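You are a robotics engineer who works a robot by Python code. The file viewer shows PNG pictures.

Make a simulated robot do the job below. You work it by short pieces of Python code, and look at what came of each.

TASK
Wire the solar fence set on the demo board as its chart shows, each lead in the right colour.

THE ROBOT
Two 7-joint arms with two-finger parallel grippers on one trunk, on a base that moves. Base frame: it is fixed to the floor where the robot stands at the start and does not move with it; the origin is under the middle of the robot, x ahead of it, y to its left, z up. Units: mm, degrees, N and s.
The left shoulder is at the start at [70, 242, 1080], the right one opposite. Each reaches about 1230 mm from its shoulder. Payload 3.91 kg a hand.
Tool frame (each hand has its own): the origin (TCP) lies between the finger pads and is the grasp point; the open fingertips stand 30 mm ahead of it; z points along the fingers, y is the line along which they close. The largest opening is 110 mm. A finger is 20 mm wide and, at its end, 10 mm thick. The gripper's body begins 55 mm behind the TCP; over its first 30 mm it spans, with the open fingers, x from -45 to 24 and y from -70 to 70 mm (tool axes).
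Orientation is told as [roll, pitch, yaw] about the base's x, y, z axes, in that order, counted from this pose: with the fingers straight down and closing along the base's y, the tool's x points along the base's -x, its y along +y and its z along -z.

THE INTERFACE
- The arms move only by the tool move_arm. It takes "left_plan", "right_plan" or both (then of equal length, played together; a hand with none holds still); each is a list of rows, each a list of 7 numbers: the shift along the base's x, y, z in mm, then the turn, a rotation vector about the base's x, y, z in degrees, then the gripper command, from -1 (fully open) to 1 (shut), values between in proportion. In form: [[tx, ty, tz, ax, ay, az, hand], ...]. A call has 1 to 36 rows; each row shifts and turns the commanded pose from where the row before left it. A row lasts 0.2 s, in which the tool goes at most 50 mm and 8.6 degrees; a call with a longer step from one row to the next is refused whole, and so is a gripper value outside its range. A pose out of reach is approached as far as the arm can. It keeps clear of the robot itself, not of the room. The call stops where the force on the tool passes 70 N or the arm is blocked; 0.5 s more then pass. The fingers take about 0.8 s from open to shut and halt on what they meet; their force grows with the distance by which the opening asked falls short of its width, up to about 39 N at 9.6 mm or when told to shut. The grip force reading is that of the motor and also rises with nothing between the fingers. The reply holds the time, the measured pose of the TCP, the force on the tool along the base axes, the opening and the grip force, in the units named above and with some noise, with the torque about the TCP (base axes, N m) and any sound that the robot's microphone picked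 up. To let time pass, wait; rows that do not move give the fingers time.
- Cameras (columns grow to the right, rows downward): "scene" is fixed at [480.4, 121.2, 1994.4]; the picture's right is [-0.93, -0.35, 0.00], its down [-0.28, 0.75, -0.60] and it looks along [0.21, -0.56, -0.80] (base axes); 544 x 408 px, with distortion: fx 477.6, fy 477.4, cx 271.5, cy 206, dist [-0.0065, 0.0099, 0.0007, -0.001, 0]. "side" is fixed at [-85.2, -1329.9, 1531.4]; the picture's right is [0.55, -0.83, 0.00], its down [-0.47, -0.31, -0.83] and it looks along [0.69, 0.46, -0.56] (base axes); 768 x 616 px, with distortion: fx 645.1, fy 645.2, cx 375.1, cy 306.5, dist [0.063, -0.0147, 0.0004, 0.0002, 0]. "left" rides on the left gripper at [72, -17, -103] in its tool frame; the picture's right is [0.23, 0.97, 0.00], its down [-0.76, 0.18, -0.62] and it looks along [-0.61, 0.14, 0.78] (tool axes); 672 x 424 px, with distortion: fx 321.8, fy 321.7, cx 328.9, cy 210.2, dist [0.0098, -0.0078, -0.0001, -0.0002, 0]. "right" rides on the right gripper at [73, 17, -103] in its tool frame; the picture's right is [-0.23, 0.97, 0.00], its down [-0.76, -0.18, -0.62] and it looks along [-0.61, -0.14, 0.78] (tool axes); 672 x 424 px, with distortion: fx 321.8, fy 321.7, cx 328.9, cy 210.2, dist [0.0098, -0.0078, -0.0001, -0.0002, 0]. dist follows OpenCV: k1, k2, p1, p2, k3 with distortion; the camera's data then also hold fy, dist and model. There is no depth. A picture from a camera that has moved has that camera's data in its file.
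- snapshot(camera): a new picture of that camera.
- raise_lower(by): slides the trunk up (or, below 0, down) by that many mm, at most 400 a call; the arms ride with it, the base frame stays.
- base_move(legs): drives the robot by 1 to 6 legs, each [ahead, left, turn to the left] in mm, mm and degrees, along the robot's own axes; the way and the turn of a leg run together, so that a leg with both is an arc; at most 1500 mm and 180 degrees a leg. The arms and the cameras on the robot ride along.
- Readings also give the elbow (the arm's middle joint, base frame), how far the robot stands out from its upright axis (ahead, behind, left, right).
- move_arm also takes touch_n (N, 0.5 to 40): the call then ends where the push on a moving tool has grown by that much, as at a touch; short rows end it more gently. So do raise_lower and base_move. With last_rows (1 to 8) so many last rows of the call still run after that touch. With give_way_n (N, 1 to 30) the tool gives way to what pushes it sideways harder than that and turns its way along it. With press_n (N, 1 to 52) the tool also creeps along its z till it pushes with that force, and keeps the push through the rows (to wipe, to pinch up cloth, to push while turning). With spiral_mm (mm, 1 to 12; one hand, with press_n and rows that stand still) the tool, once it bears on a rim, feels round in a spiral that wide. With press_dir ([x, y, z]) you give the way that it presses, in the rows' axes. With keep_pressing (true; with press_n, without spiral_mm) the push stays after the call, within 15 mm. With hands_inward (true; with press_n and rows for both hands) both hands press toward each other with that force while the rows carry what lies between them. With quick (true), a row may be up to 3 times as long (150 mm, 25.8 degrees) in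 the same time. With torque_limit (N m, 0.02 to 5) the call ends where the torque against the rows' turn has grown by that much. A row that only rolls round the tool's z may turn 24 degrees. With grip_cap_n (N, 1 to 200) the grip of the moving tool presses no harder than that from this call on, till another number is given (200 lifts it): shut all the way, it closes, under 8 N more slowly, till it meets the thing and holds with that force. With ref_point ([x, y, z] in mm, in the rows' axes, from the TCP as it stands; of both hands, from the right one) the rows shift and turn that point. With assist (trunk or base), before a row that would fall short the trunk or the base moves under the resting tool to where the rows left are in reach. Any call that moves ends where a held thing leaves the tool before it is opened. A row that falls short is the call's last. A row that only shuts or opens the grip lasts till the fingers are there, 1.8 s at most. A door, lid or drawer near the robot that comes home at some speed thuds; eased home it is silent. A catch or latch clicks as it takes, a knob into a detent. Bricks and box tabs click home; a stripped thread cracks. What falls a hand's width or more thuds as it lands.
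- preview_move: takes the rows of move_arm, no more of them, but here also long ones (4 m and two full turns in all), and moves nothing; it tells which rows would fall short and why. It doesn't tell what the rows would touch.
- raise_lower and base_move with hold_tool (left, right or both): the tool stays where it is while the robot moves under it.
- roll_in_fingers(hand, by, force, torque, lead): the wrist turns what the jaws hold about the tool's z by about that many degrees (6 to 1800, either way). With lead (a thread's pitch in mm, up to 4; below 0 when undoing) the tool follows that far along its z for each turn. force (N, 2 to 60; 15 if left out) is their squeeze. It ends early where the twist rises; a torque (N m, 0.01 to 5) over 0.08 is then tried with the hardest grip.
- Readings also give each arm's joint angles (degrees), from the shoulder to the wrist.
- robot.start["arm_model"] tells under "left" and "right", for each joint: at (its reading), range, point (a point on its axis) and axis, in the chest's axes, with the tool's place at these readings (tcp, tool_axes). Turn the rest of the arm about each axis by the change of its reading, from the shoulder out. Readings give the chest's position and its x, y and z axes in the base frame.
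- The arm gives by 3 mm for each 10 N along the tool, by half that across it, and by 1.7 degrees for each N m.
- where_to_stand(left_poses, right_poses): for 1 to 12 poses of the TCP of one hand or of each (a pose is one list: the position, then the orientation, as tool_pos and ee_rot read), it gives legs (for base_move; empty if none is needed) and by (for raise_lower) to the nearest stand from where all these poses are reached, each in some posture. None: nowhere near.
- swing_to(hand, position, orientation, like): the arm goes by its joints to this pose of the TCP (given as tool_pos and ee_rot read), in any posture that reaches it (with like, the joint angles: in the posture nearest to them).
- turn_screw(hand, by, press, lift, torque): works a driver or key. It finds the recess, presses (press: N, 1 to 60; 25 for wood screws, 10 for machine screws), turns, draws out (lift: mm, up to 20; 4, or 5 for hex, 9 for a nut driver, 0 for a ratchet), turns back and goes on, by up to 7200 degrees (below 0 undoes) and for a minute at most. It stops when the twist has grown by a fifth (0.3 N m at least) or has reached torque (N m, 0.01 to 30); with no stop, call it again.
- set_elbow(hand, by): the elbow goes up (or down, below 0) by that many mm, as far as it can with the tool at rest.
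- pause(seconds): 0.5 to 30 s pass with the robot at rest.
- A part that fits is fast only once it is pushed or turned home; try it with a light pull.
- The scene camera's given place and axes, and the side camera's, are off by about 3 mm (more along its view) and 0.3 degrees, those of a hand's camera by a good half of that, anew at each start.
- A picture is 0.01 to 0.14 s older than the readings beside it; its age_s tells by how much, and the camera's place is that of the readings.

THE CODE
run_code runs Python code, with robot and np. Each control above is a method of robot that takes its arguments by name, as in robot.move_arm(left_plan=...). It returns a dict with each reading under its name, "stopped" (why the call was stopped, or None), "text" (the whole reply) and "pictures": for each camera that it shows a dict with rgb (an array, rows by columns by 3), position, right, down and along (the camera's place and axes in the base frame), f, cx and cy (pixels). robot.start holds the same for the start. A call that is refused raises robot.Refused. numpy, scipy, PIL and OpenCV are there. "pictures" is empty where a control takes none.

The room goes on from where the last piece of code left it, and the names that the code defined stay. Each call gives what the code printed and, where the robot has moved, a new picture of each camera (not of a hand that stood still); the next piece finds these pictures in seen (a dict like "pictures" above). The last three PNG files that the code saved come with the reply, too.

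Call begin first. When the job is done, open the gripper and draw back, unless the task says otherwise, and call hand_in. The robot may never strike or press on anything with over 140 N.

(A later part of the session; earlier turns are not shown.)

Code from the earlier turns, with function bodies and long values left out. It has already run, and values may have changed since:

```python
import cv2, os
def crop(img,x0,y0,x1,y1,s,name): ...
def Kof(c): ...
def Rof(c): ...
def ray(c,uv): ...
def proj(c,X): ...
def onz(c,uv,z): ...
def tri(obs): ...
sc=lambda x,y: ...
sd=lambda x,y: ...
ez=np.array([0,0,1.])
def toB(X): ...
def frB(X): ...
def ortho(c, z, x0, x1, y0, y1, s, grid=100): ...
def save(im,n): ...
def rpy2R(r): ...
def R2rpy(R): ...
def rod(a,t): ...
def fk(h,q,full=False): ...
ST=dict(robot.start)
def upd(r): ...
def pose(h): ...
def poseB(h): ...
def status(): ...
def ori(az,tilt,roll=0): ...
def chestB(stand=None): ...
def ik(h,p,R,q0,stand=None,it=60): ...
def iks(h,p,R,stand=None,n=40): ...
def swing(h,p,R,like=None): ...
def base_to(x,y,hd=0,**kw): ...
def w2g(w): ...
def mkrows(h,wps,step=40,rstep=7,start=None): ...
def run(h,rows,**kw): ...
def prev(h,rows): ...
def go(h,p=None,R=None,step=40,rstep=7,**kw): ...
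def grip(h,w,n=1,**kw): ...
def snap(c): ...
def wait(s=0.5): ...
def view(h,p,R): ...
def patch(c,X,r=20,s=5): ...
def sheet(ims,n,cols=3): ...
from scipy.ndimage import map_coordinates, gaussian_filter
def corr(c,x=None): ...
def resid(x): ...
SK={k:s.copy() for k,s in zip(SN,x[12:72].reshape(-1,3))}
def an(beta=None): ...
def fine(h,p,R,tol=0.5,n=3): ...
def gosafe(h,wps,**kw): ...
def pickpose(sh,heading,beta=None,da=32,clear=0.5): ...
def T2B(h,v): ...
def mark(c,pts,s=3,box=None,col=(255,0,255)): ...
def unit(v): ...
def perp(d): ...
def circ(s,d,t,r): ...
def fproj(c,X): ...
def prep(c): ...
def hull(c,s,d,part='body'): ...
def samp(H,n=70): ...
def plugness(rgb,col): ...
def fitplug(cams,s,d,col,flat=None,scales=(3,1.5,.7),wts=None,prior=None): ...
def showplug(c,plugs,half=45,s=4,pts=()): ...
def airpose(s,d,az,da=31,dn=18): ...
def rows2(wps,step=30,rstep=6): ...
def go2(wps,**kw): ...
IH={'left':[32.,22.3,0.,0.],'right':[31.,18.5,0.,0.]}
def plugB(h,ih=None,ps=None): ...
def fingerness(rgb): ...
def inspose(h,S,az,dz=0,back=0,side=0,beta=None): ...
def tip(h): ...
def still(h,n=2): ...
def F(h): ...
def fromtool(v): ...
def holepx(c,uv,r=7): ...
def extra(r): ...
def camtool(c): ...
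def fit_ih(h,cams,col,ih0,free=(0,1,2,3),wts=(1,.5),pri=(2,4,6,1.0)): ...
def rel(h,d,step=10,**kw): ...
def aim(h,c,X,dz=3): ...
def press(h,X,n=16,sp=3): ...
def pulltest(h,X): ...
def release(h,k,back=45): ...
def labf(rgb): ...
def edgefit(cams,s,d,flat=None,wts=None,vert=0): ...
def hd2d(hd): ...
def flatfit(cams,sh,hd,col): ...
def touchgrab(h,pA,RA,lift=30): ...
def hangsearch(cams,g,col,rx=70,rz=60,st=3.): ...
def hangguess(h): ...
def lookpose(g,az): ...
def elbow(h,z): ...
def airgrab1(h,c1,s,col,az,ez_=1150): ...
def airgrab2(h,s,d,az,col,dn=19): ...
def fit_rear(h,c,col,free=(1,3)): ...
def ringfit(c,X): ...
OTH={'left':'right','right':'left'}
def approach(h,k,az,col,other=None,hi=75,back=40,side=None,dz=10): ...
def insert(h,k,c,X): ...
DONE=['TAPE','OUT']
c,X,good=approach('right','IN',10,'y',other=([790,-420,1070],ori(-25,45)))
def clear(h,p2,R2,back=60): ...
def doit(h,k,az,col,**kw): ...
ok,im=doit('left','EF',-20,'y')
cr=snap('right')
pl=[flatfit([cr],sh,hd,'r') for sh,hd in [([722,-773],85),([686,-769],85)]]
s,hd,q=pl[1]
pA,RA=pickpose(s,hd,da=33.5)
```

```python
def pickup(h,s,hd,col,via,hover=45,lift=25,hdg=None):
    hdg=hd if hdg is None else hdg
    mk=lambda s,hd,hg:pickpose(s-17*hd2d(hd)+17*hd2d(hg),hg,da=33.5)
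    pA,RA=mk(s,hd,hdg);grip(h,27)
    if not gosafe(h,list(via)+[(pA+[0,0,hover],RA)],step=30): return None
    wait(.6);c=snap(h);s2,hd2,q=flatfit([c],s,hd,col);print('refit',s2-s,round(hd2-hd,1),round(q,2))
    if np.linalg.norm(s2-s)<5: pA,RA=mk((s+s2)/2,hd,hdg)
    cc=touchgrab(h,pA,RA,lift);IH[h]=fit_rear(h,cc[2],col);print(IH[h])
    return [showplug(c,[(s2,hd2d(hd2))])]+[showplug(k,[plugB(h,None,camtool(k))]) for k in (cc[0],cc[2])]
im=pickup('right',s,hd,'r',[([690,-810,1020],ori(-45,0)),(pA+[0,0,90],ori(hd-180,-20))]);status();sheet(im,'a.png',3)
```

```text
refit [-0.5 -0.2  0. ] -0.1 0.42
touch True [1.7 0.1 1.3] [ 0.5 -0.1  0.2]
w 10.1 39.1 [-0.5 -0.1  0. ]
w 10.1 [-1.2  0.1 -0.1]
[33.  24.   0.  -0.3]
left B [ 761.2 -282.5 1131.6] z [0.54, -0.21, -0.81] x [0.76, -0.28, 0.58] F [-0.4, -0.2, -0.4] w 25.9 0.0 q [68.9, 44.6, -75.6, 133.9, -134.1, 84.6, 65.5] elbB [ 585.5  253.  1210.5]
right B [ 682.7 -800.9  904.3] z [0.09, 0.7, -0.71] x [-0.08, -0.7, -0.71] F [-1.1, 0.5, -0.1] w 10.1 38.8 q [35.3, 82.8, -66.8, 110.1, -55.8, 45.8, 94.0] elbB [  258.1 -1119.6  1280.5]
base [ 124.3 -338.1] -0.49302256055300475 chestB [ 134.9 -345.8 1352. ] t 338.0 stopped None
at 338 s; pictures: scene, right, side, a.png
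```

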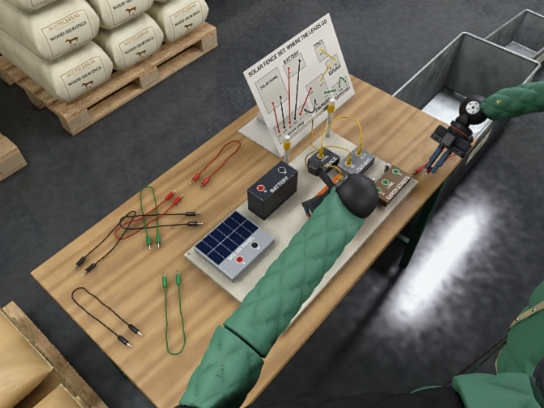

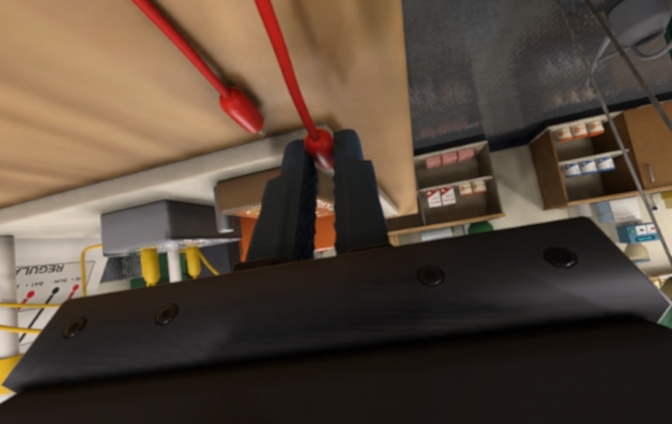

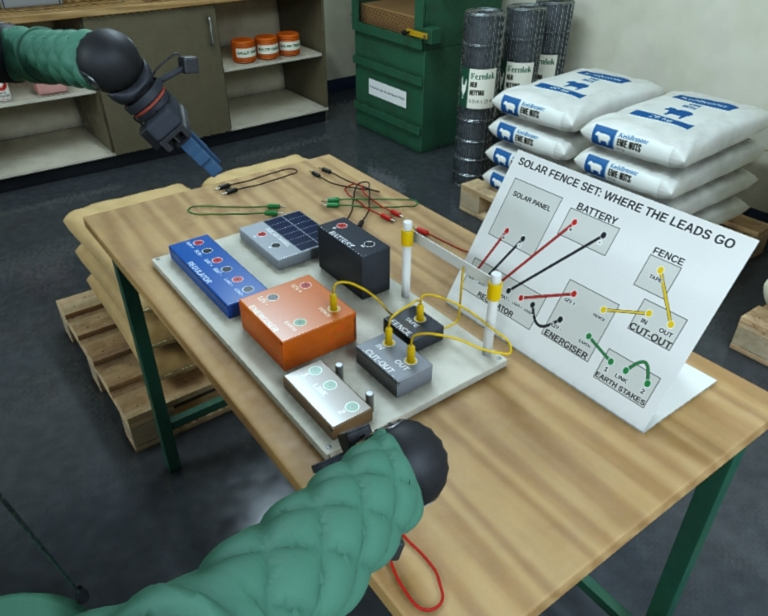

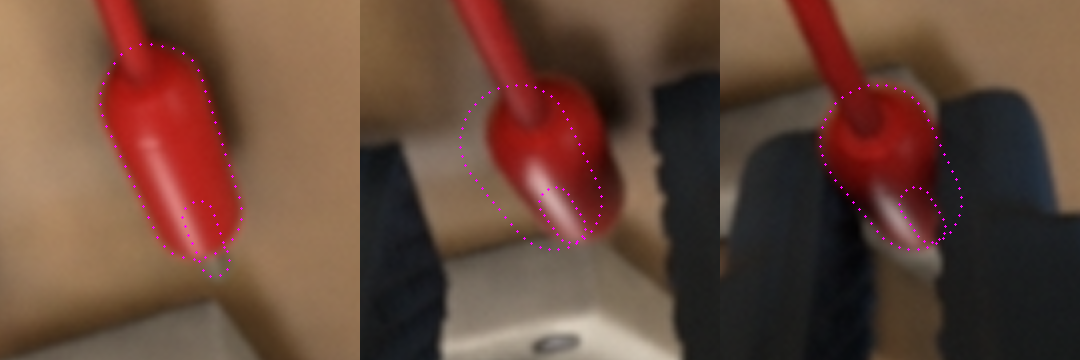

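```python
def lookpose(g,az):
    R=ori(az,64);u=hd2d(az);return g-u*115+[0,0,20],R
def hanglook(h,az,col):
    g=hangguess(OTH[h]);grip(h,46)
    if not gosafe(h,[lookpose(g,az)],step=30): return None
    wait(2.5);c1=snap(h);s,q=hangsearch([c1],g,col);print('guess',g,'found',s,q,'elb',toB(ST[h+'_elbow']));return c1,s,q
gosafe('left',[([740,-130,1130],ori(-30,40))])
ok=gosafe('right',[([700,-830,1050],ori(-90,-20)),([710,-830,1200],ori(-50,0)),([690,-790,1340],ori(0,5)),([670,-600,1410],ori(30,5))],step=20,rstep=5)
status()
if ok:
    base_to(120,-150)
    gosafe('right',[([680,-380,1410],ori(40,5))],step=15)
    c1,s,q=hanglook('left',-55,'r')
    if q>.6:
        s,d,c3=airgrab1('left',c1,s,'r',-55)
        sheet([showplug(c1,[(s,d)]),showplug(c3,[(s,d)])],'a.png',2)
status()
```

```text
left B [ 736.7 -129.5 1130.9] z [0.56, -0.31, -0.77] x [0.67, -0.38, 0.64] F [-0.4, -0.6, 0.5] w 25.9 0.1 q [64.8, 68.5, -72.9, 139.3, -128.7, 62.9, 46.4] elbB [ 413.   388.4 1264.4]
right B [ 672.5 -601.7 1411. ] z [0.07, 0.05, -1.0] x [0.87, 0.49, 0.09] F [0.3, 0.3, 0.1] w 10.1 39.1 q [98.6, 60.4, -66.6, 128.5, -69.9, 106.8, 42.1] elbB [  480.6 -1044.1  1412.4]
base [ 124.3 -338.1] -0.49302256055300475 chestB [ 134.5 -343.8 1353.3] t 349.2 stopped None
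guess [ 722.5 -345.2 1004.6] found [ 724.5 -361.2  998.6] 0.9134985209041172 elb [448.6 357.3 960.6]
hang [ 719.2 -351.7 1003.2] [0.066, -0.092, -0.994] 0.23733334243297577
left B [ 688.5 -310.9 1033.6] z [0.4, -0.59, -0.7] x [0.4, -0.58, 0.71] F [-0.5, -0.5, -0.1] w 45.8 0.1 q [66.3, 28.1, -90.0, 127.3, -147.7, 62.1, 51.5] elbB [ 651.   302.7 1151.4]
right B [ 680.2 -382.7 1407.8] z [0.07, 0.06, -1.0] x [0.76, 0.64, 0.09] F [-0.7, -0.4, -0.4] w 10.1 38.8 q [101.5, 56.3, -70.6, 127.3, -69.7, 104.3, 34.2] elbB [ 505.9 -835.2 1435. ]
base [ 123.7 -156.2] -0.8930225605530033 chestB [ 132.3 -160.2 1353.3] t 365.7 stopped None
at 366 s; pictures: scene, right, left, side, a.png
```

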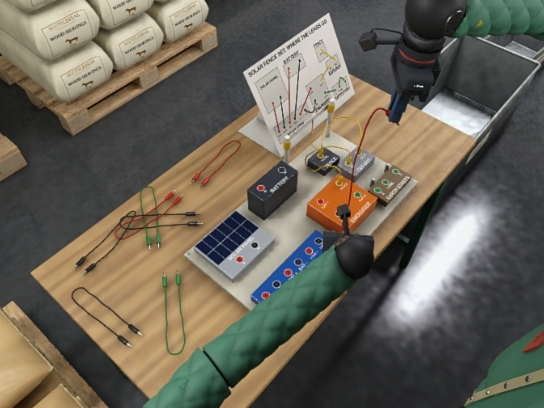

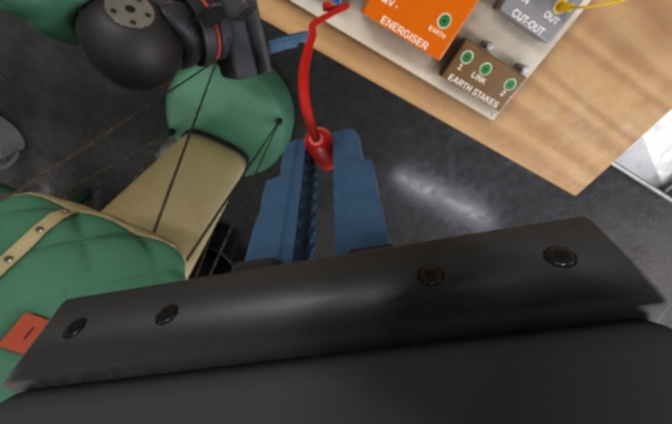

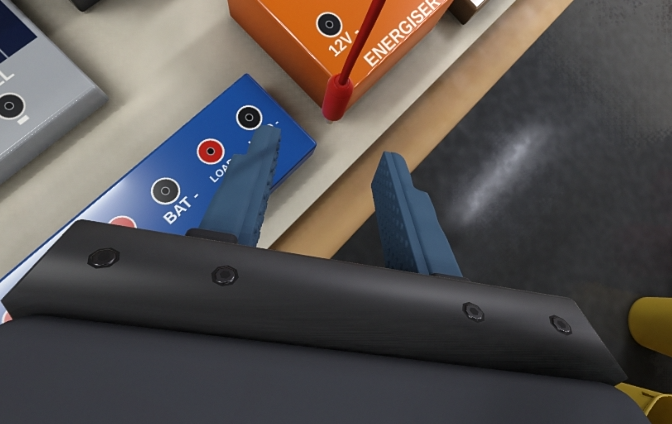

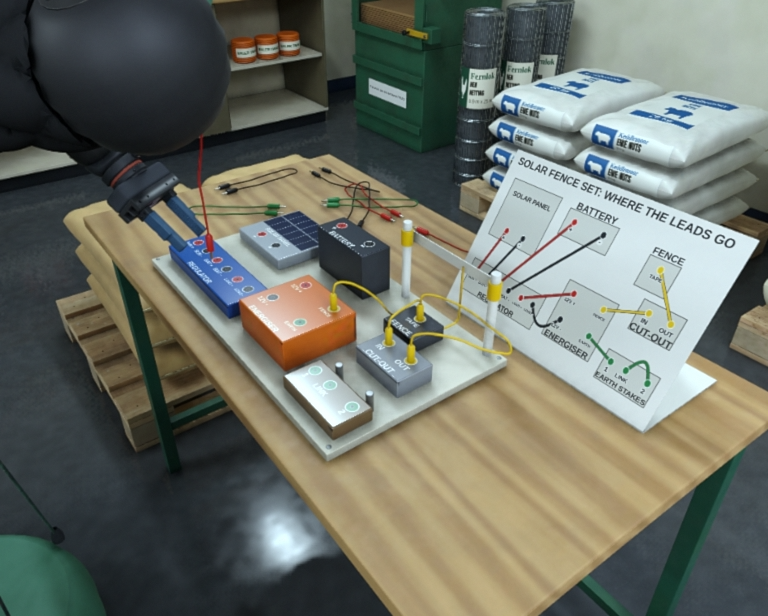

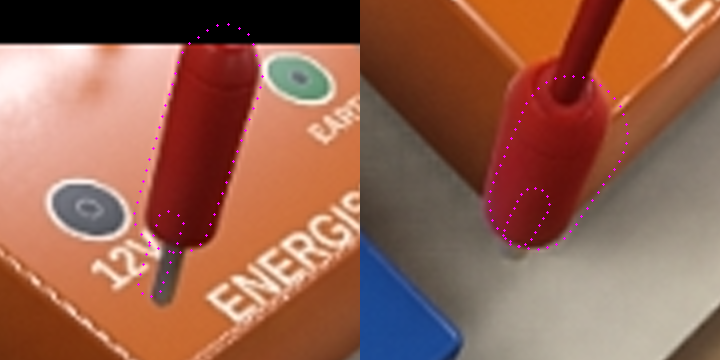

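```python
def plugness(rgb,col):
    f=rgb.astype('f4')+4;r,g,b=f[...,0],f[...,1],f[...,2]
    if col=='y': m=(np.minimum(r,g*1.15)-b)/(np.minimum(r,g*1.15)+b);return np.clip((m-.3)/.3,0,1)
    if col=='r': m=(r-g-2.0*np.maximum(g-b,0))/(r+g);return np.clip((m-.05)/.3,0,1)
    if col=='g': m=(g-r)/(g+r)-np.maximum(0,(b-g*.85)/(b+g))*2;return np.clip((m+.02)/.25,0,1)
    if col=='k': return np.clip((125-np.maximum(r,b))/70,0,1)
def lookpose(g,az):
    R=ori(az,66);u=hd2d(az);return g-u*115+[0,0,42],R
wait(1);c3=snap('left');cd=snap('side')
def hangfit(cams,s,col,rx=20,wts=None):
    s,q=hangsearch(cams,s,col,rx=rx,rz=rx,st=1.5)
    s,d,q=fitplug(cams,s,-ez,col,scales=(1.5,.7),wts=wts,prior=lambda s,d:3*(d[0]**2+d[1]**2));s,d=edgefit(cams,s,d,vert=30,wts=wts);print('hang',s,d.round(3).tolist(),round(q,2))
    return s,d
s,d=hangfit([c3,cd],s,'r')
sheet([showplug(c1,[(s,d)]),showplug(c3,[(s,d)]),showplug(cd,[(s,d)],22,8)],'a.png',3)
```

```text
hang [ 720.2 -352.4  999.7] [-0.034, -0.032, -0.999] 0.58
at 367 s; pictures: scene, side, a.png
```

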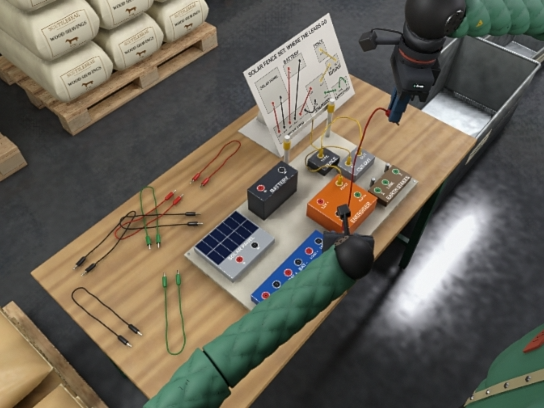

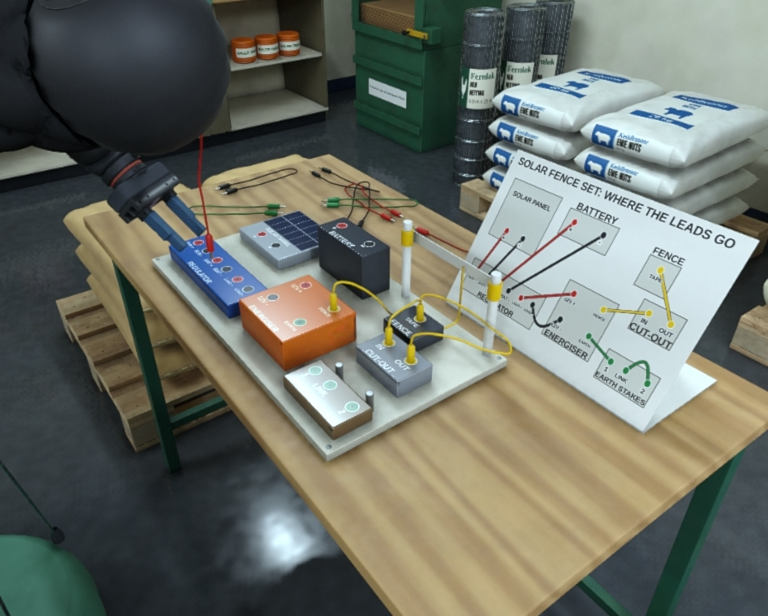

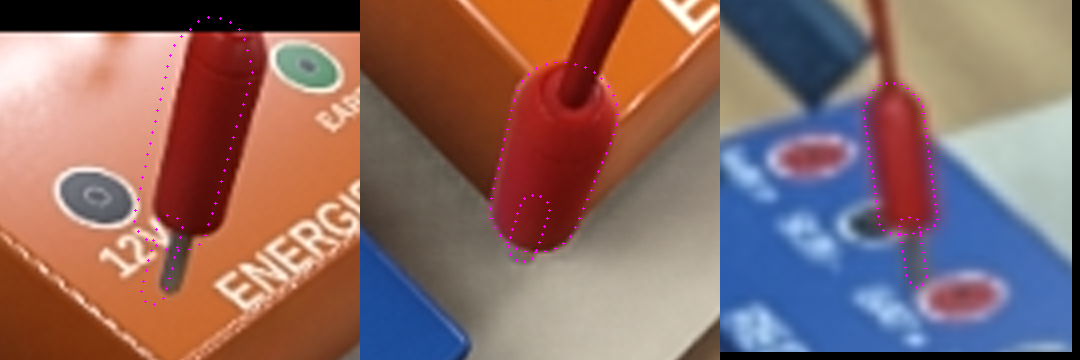

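```python
c4,c5=airgrab2('left',s,d,-55,'r')
im=[showplug(c4,[(s,d)]),showplug(c5,[plugB('left',None,camtool(c5))])]
if 9<ST['left_grip_width']<12:
    go2([{'right':([700,-400,1290],ori(35,20)),'left':([710,-210,1060],ori(-45,45))},{'left':([740,-60,1080],ori(-20,45)),'right':([780,-270,1100],ori(35,45))},{'left':([740,40,1060],ori(-5,45)),'right':([830,-200,1060],ori(40,45))}],step=20,rstep=4);wait(1);status()
    cl=snap('left');cr=snap('right')
    im+=[showplug(cr,[plugB('right',None,camtool(cr))]),showplug(cl,[plugB('left',None,camtool(cl))])]
sheet(im,'a.png',4)
```

```text
w 10.5 38.9 [ 0.7 -0.2 -0.4]
[33. 20.  0.  0.]
left B [ 740.9   40.9 1059.5] z [0.71, -0.07, -0.7] x [0.7, -0.06, 0.71] F [-0.2, 0.5, -0.2] w 10.5 38.9 q [61.9, 60.6, -81.9, 139.4, -156.0, 77.8, 78.7] elbB [ 467.3  534.6 1215.1]
right B [ 831.6 -198.6 1059.9] z [0.54, 0.45, -0.71] x [0.54, 0.45, 0.71] F [-0.2, -0.6, -0.1] w 10.1 38.4 q [68.0, 45.0, -83.0, 122.8, -138.2, 55.8, 45.2] elbB [ 562.1 -761.  1203.5]
base [ 123.7 -156.2] -0.8930225605530033 chestB [ 132.1 -155.4 1350.9] t 378.9 stopped None
at 379 s; pictures: scene, right, left, side, a.png
```

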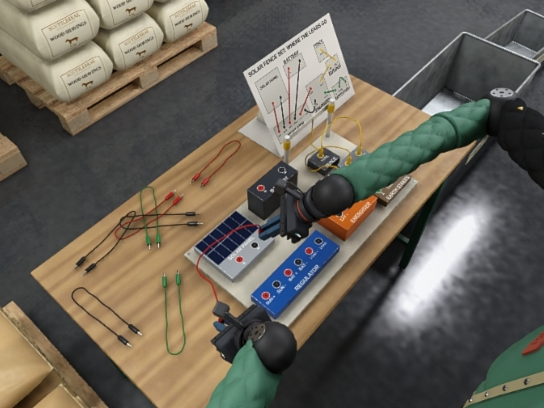

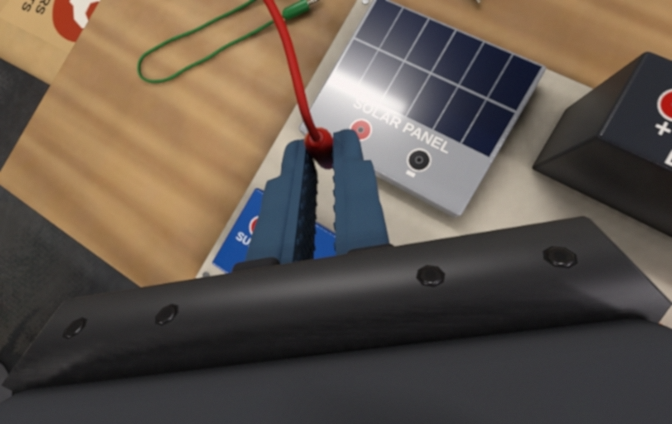

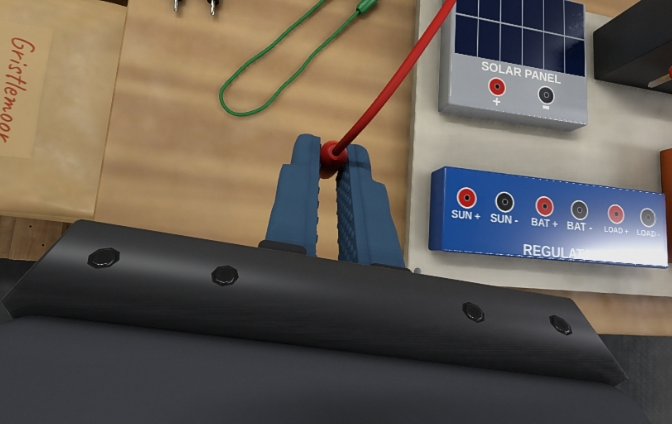

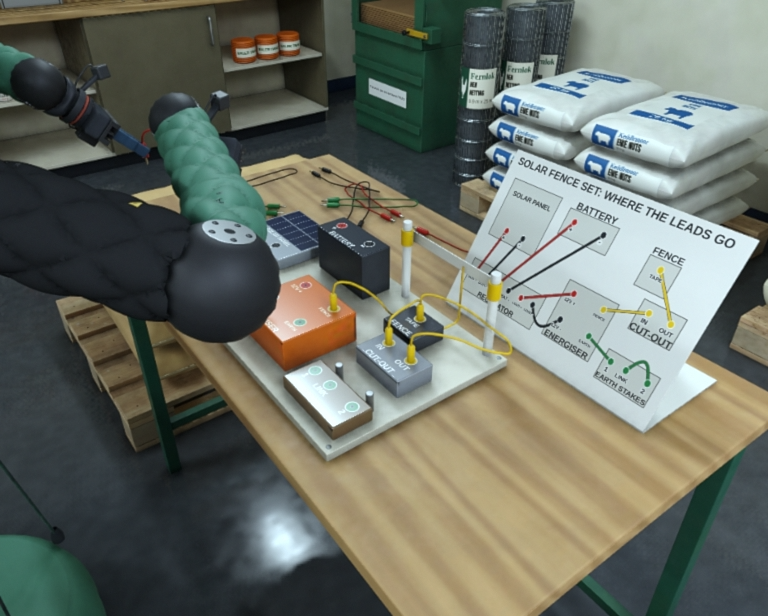

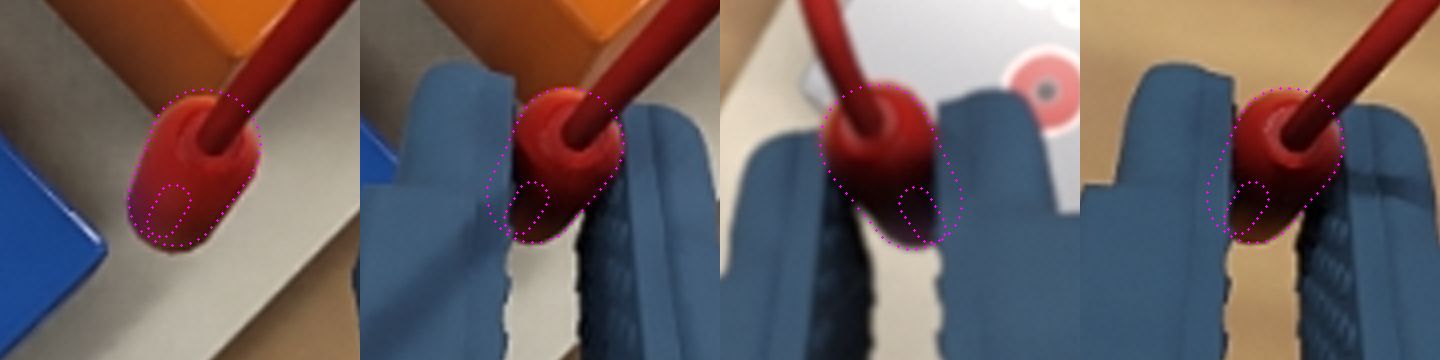

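```python
ok,im=doit('right','P+',35,'r',other=([750,50,1020],ori(-5,45)));sheet(im,'a.png',3)
if ok: clear('right',[760,-370,1110],ori(30,35))
status()
```

```text
ring [0.2 0.5 0. ] 0.04 27 8.88 ih [33.  24.2  0.  -0.3] was [33.  24.   0.  -0.3] elb [ 455.9  535.6 1202.2] [ 558.4 -735.7 1138. ]
STOP right stopped in row 5 (right hand): it sank and bears again, or is held from two sides; the commanded pose is now the measured one
['the right tool went since the first touch: [-0.8, -0.4, -14.6]', 'heard: snap']
tip [  0.9   0.6 -17.3] [  2.2  -0.4 -17.1] F [-1.  -0.3  2.1] w 10.1
pull held True rise 0.0 F [ 0.7  1.2 -2. ] after -0.0 []
P+ IN
left B [ 750.5   49.3 1021.1] z [0.7, -0.06, -0.71] x [0.71, -0.07, 0.71] F [0.2, 0.9, -1.2] w 10.5 39.3 q [58.9, 60.9, -83.0, 136.3, -159.2, 74.3, 78.4] elbB [ 454.9  535.6 1202.8]
right B [ 760.9 -371.  1107.7] z [0.5, 0.29, -0.82] x [0.71, 0.41, 0.58] F [0.6, -0.3, -0.6] w 26.3 0.1 q [70.4, 64.4, -79.4, 133.9, -124.6, 63.4, 43.3] elbB [ 435.6 -876.6 1270.9]
base [ 123.7 -156.2] -0.8930225605530033 chestB [ 129.7 -155.5 1351.2] t 399.0 stopped None
at 399 s; pictures: scene, right, left, side, a.png
```

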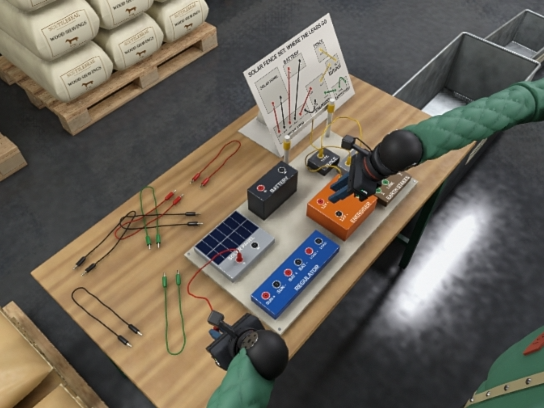

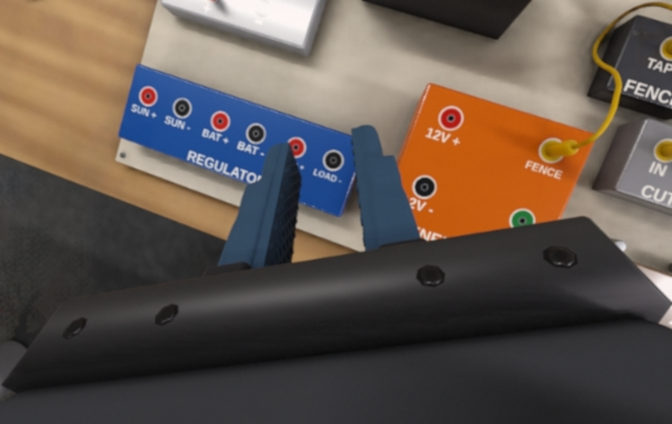

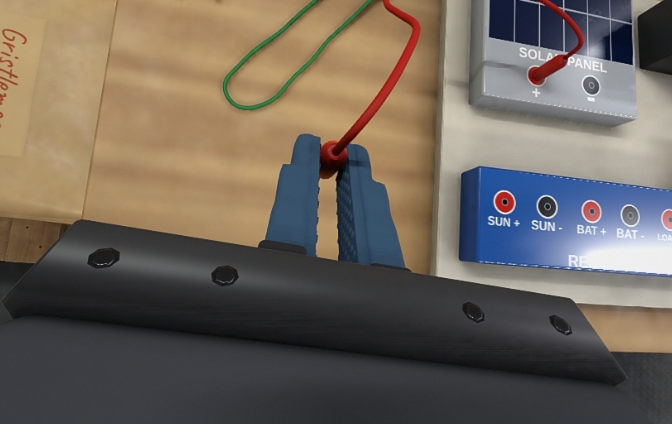

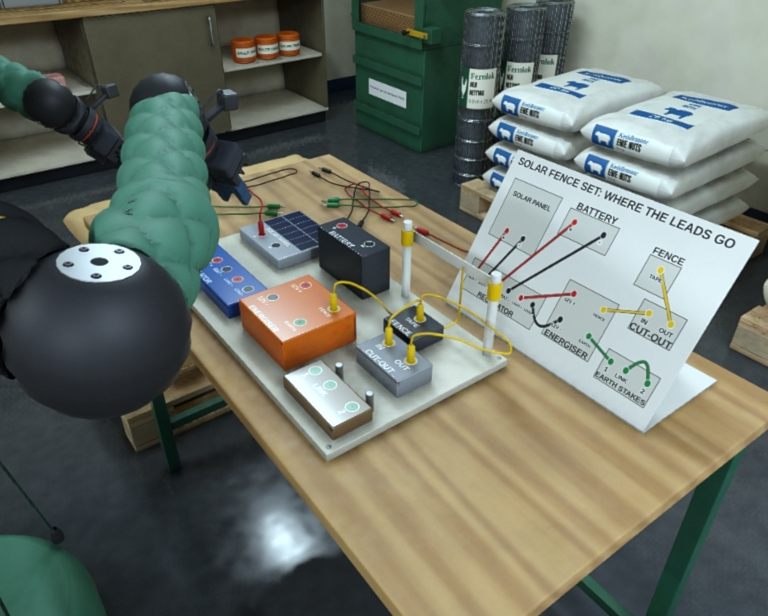

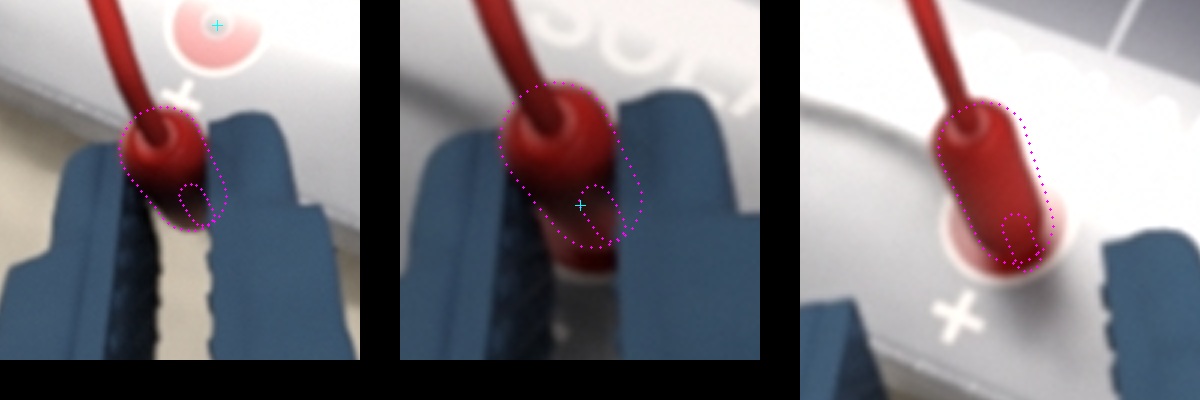

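```python
ok,im=doit('left','SUN+',-8,'r');sheet(im,'a.png',3)
if ok: clear('left',[740,60,1130],ori(-15,30))
status()
```

```text
ring [ 1.4 -0.9  0. ] 0.04 48 9.13 ih [33. 20.  0.  0.] was [33. 20.  0.  0.] elb [ 636.7  371.8 1235.6] [ 435.6 -873.  1268.9]
STOP left stopped in row 5 (left hand): it sank and bears again, or is held from two sides; the commanded pose is now the measured one
["left joints allow a turn about the tool's z of: [310.0, 0.0]", 'the left tool went since the first touch: [-1.1, 0.3, -10.6]', 'heard: snap']
tip [ -2.4   0.7 -16.1] [  0.3   1.1 -16.5] F [-1.1  0.8  1.1] w 10.5
pull held True rise -0.0 F [5.3 5.7 8.2] after 0.0 []
SUN+ IN
left B [ 738.9   57.9 1131.7] z [0.48, -0.13, -0.87] x [0.84, -0.22, 0.5] F [0.8, 0.6, -0.2] w 25.3 0.0 q [112.4, 60.4, -122.3, 137.6, -121.8, 61.0, 72.1] elbB [ 480.1  535.1 1442.5]
right B [ 759.2 -371.7 1109.2] z [0.5, 0.29, -0.82] x [0.71, 0.41, 0.58] F [-0.1, 0.0, 0.1] w 26.3 0.2 q [71.6, 64.5, -80.0, 134.0, -124.0, 63.4, 43.4] elbB [ 435.2 -874.7 1271.1]
base [ 123.7 -156.2] -0.8930225605530033 chestB [ 129.9 -155.9 1347.5] t 420.3 stopped None
at 420 s; pictures: scene, left, side, a.png
```

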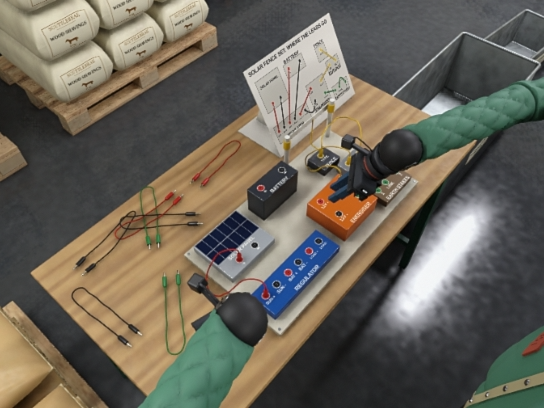

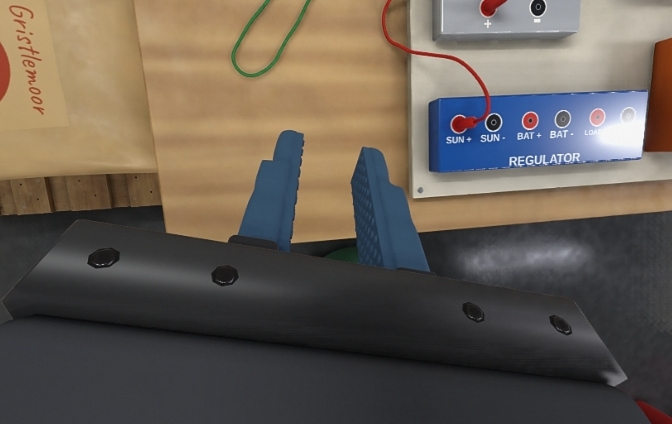

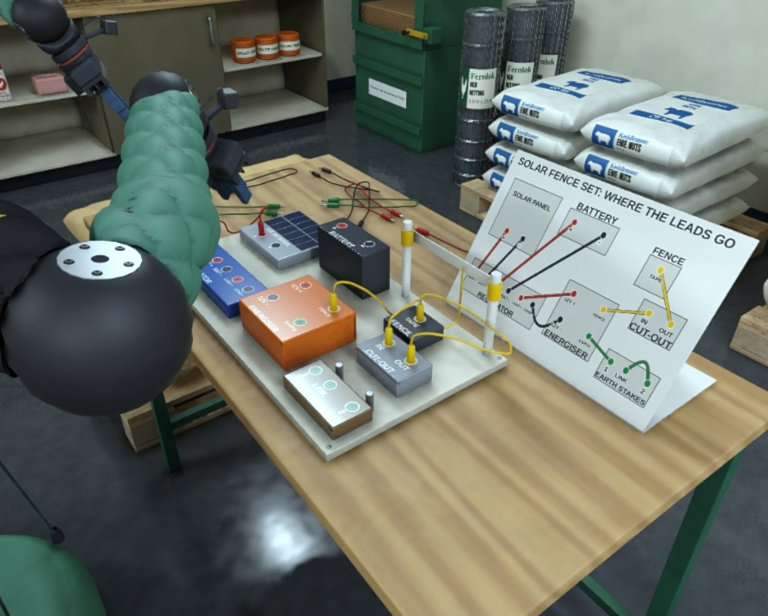

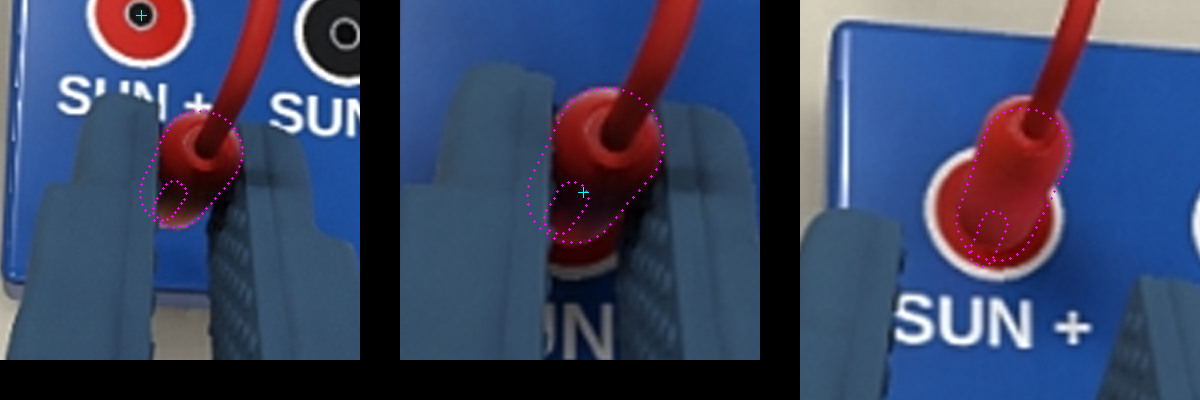

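```python
go2([{'left':([800,100,1200],ori(-15,25)),'right':([720,-420,1200],ori(25,30))}])
base_to(260,-80);print(ST['stands out'])
grip('left',110)
gosafe('left',[([980,165,1010],ori(0,28))]);wait(.8);cb1=snap('left')
gosafe('left',[([1150,40,1060],ori(0,28))]);wait(.8);ct1=snap('left')
gosafe('left',[([1170,-90,1010],ori(-10,30))]);wait(.8);ct2=snap('left');status()
save(ortho(corr(ct1),856,1060,1340,-300,180,3,50),'a.png')
save(ortho(corr(ct2),856,1060,1340,-300,100,4,50),'b.png')
```

```text
[722.0, 270.0, 794.0, 823.0]
left B [1171.2  -91.  1011.7] z [0.49, -0.08, -0.87] x [0.85, -0.15, 0.5] F [0.3, -0.2, 0.3] w 109.6 0.1 q [95.3, 22.6, -116.2, 90.1, -117.0, 52.7, 72.9] elbB [ 846.9  333.4 1384.8]
right B [ 858.6 -346.1 1199.8] z [0.46, 0.21, -0.86] x [0.78, 0.36, 0.5] F [-0.3, 0.5, -0.3] w 26.3 0.0 q [77.8, 70.5, -74.0, 138.8, -110.5, 73.6, 43.9] elbB [ 530.6 -824.3 1319.1]
base [257.7 -79.9] -0.693022560553004 chestB [ 272.5  -86.1 1352.2] t 433.2 stopped None
at 433 s; pictures: scene, right, left, side, a.png, b.png
```

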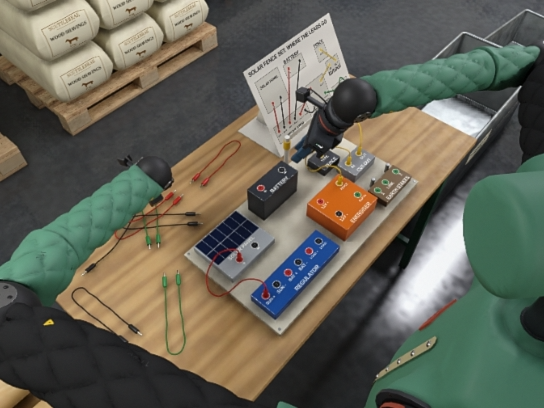

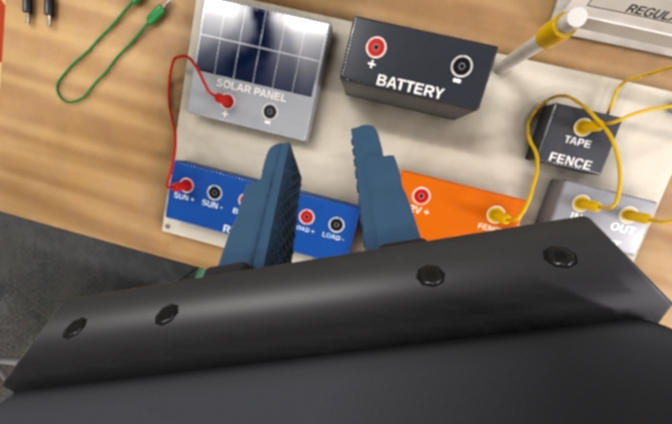

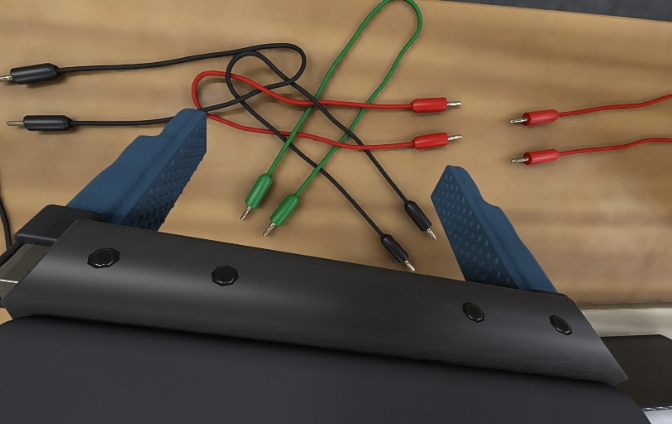

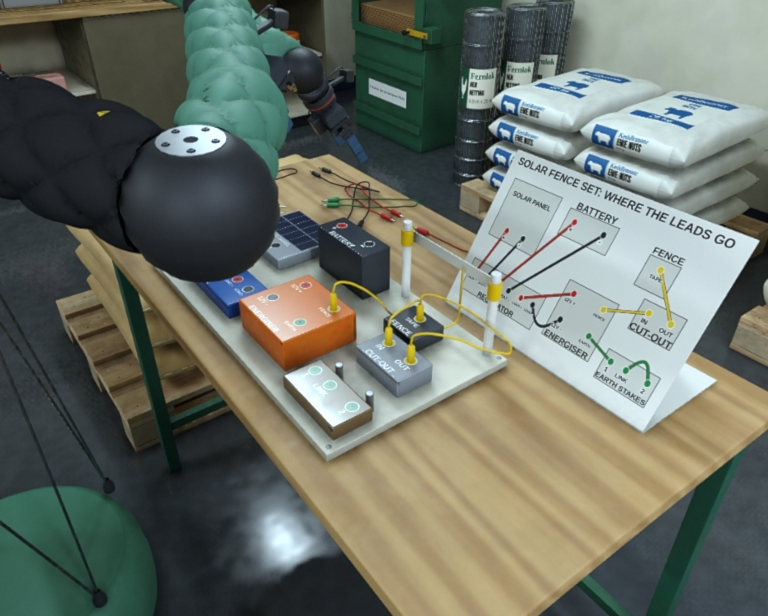

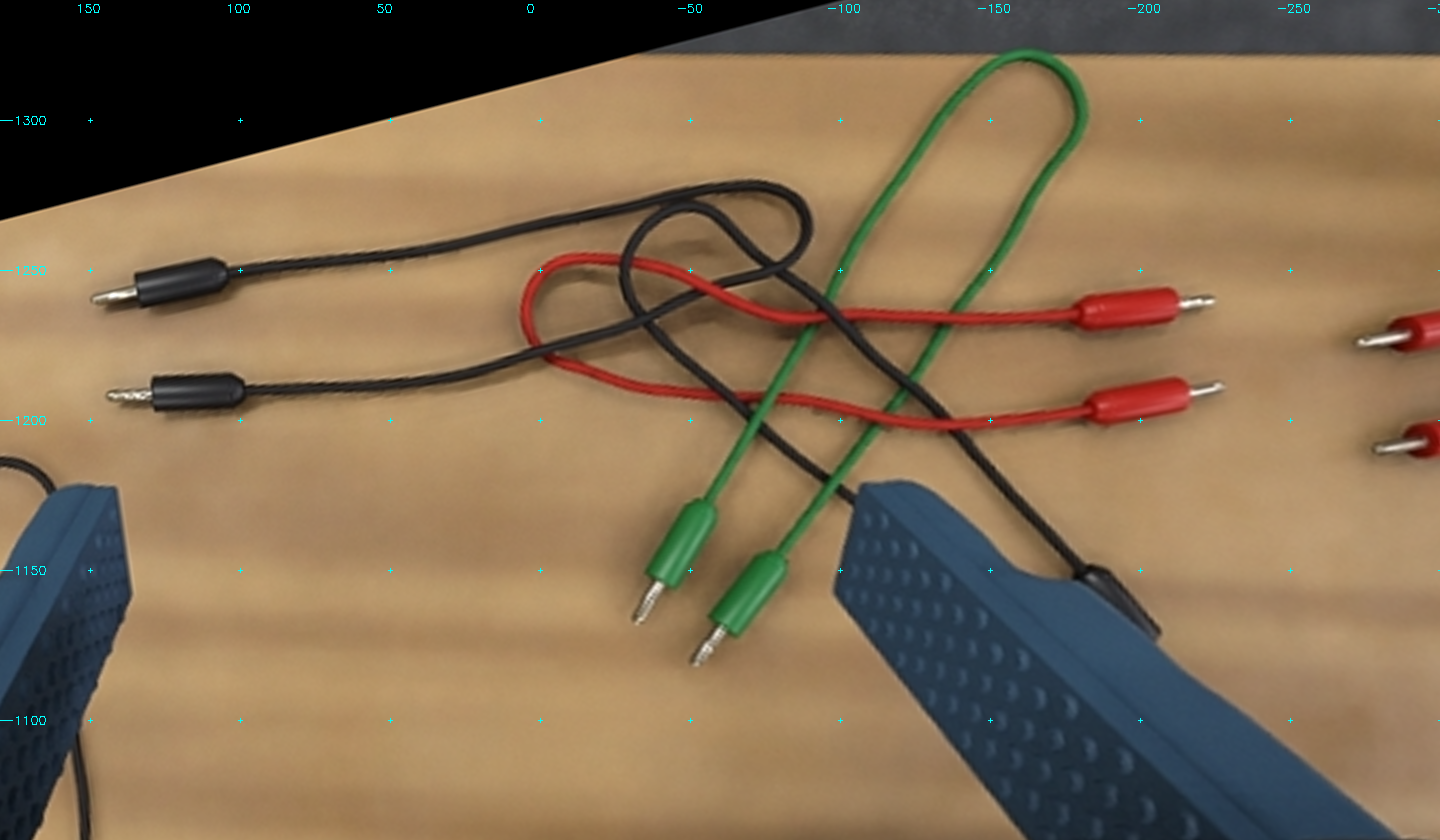

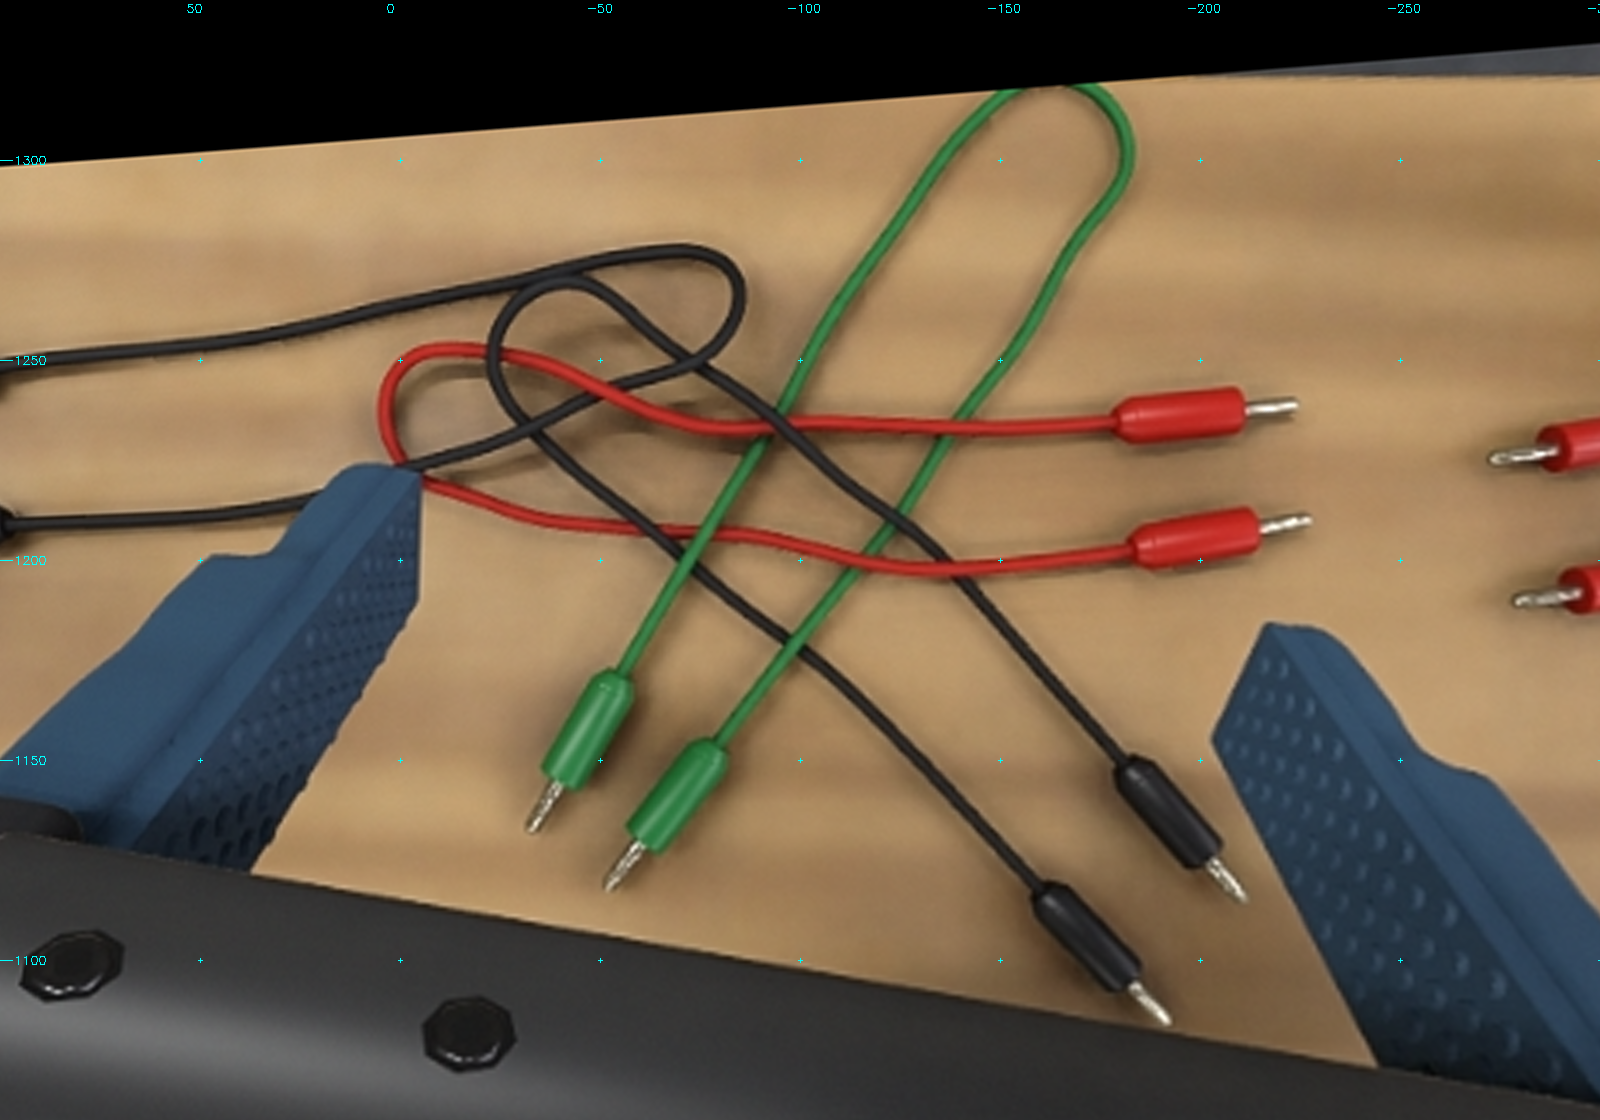

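```python
pl=[flatfit([cb1],sh,hd,'k') for sh,hd in [([967,184],182),([970,148],183)]];print(pl)
save(showplug(cb1,[(s,hd2d(h)) for s,h,q in pl],70,4),'a.png')
s,hd,q=pl[1];pA,RA=pickpose(s,hd,da=33.5)
via=[([1020,130,1060],ori(0,10)),(pA+[0,0,110],ori(hd+180,-25))]
print(prev('left',mkrows('left',via+[(pA,RA)])))
for m,q,e in iks('left',pA,RA,n=20)[:5]:print(round(m),q.round(),e.round())
```

```text
[(array([966.1, 183.9, 855.9]), -175.06692494040993, np.float64(0.6316133141517639)), (array([969.2, 147.9, 855.9]), -175.09626254654137, np.float64(0.6291309595108032))]
every row is in reach
21 [  88.   32. -126.   78.  -50.   87.   37.] [ 822.  416. 1308.]
7 [ 63.  38. -82.  78. -77. 108.  48.] [ 751.  455. 1141.]
6 [ 62.  38. -81.  78. -78. 109.  48.] [ 749.  455. 1136.]
5 [  61.   38.  -79.   78.  101. -110. -132.] [ 747.  454. 1130.]
3 [  97.   25. -144.   78.  -36.   79.   29.] [ 849.  360. 1372.]
at 433 s; pictures: scene, side, a.png
```

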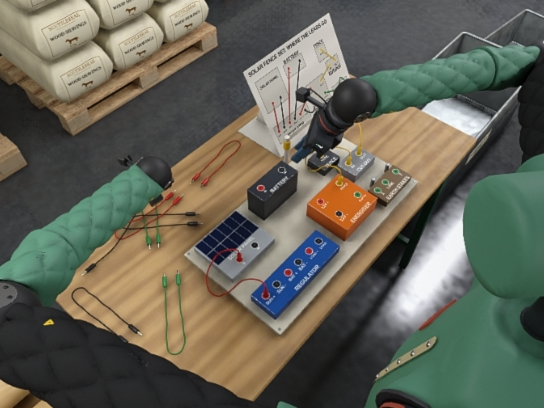

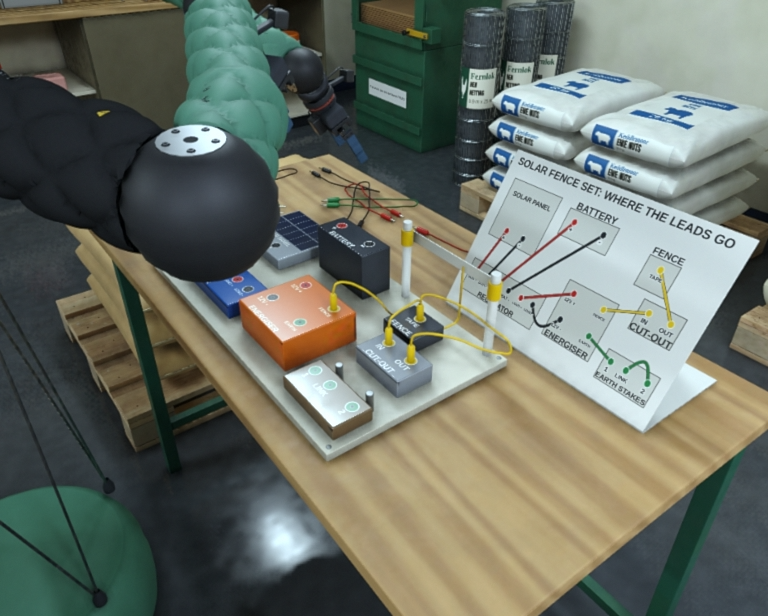

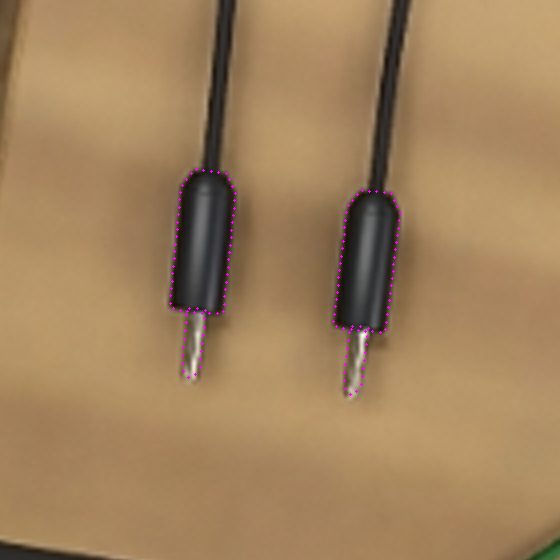

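```python
s,hd,q=pl[0];pA,RA=pickpose(s,hd,da=33.5)
im=pickup('left',s,hd,'k',[([1020,160,1060],ori(0,10)),(pA+[0,0,110],ori(hd+180,-25))]);status();sheet(im,'a.png',3)
```

```text
refit [-1.  -2.2  0. ] -0.1 0.39
touch True [ 0.  -3.  -1.3] [-1.9  0.3  1. ]
w 9.9 39.7 [ 0.4  0.1 -0.3]
w 9.9 [-0.   0.4  0.1]
[33.  21.8  0.  -0.3]
left B [1000.5  183.   903.6] z [-0.7, -0.06, -0.71] x [0.71, 0.07, -0.7] F [0.1, 0.4, 0.1] w 9.9 39.3 q [86.3, 37.3, -119.4, 79.3, -55.9, 91.4, 39.0] elbB [ 784.9  460.  1308.6]
right B [ 860.  -344.5 1200.5] z [0.46, 0.21, -0.86] x [0.78, 0.36, 0.5] F [0.8, 1.1, -0.1] w 26.3 0.0 q [77.7, 70.7, -74.0, 138.7, -110.4, 73.4, 43.6] elbB [ 528.3 -825.7 1318.8]
base [257.7 -79.9] -0.693022560553004 chestB [ 272.1  -82.3 1352. ] t 448.6 stopped None
at 449 s; pictures: scene, left, side, a.png
```

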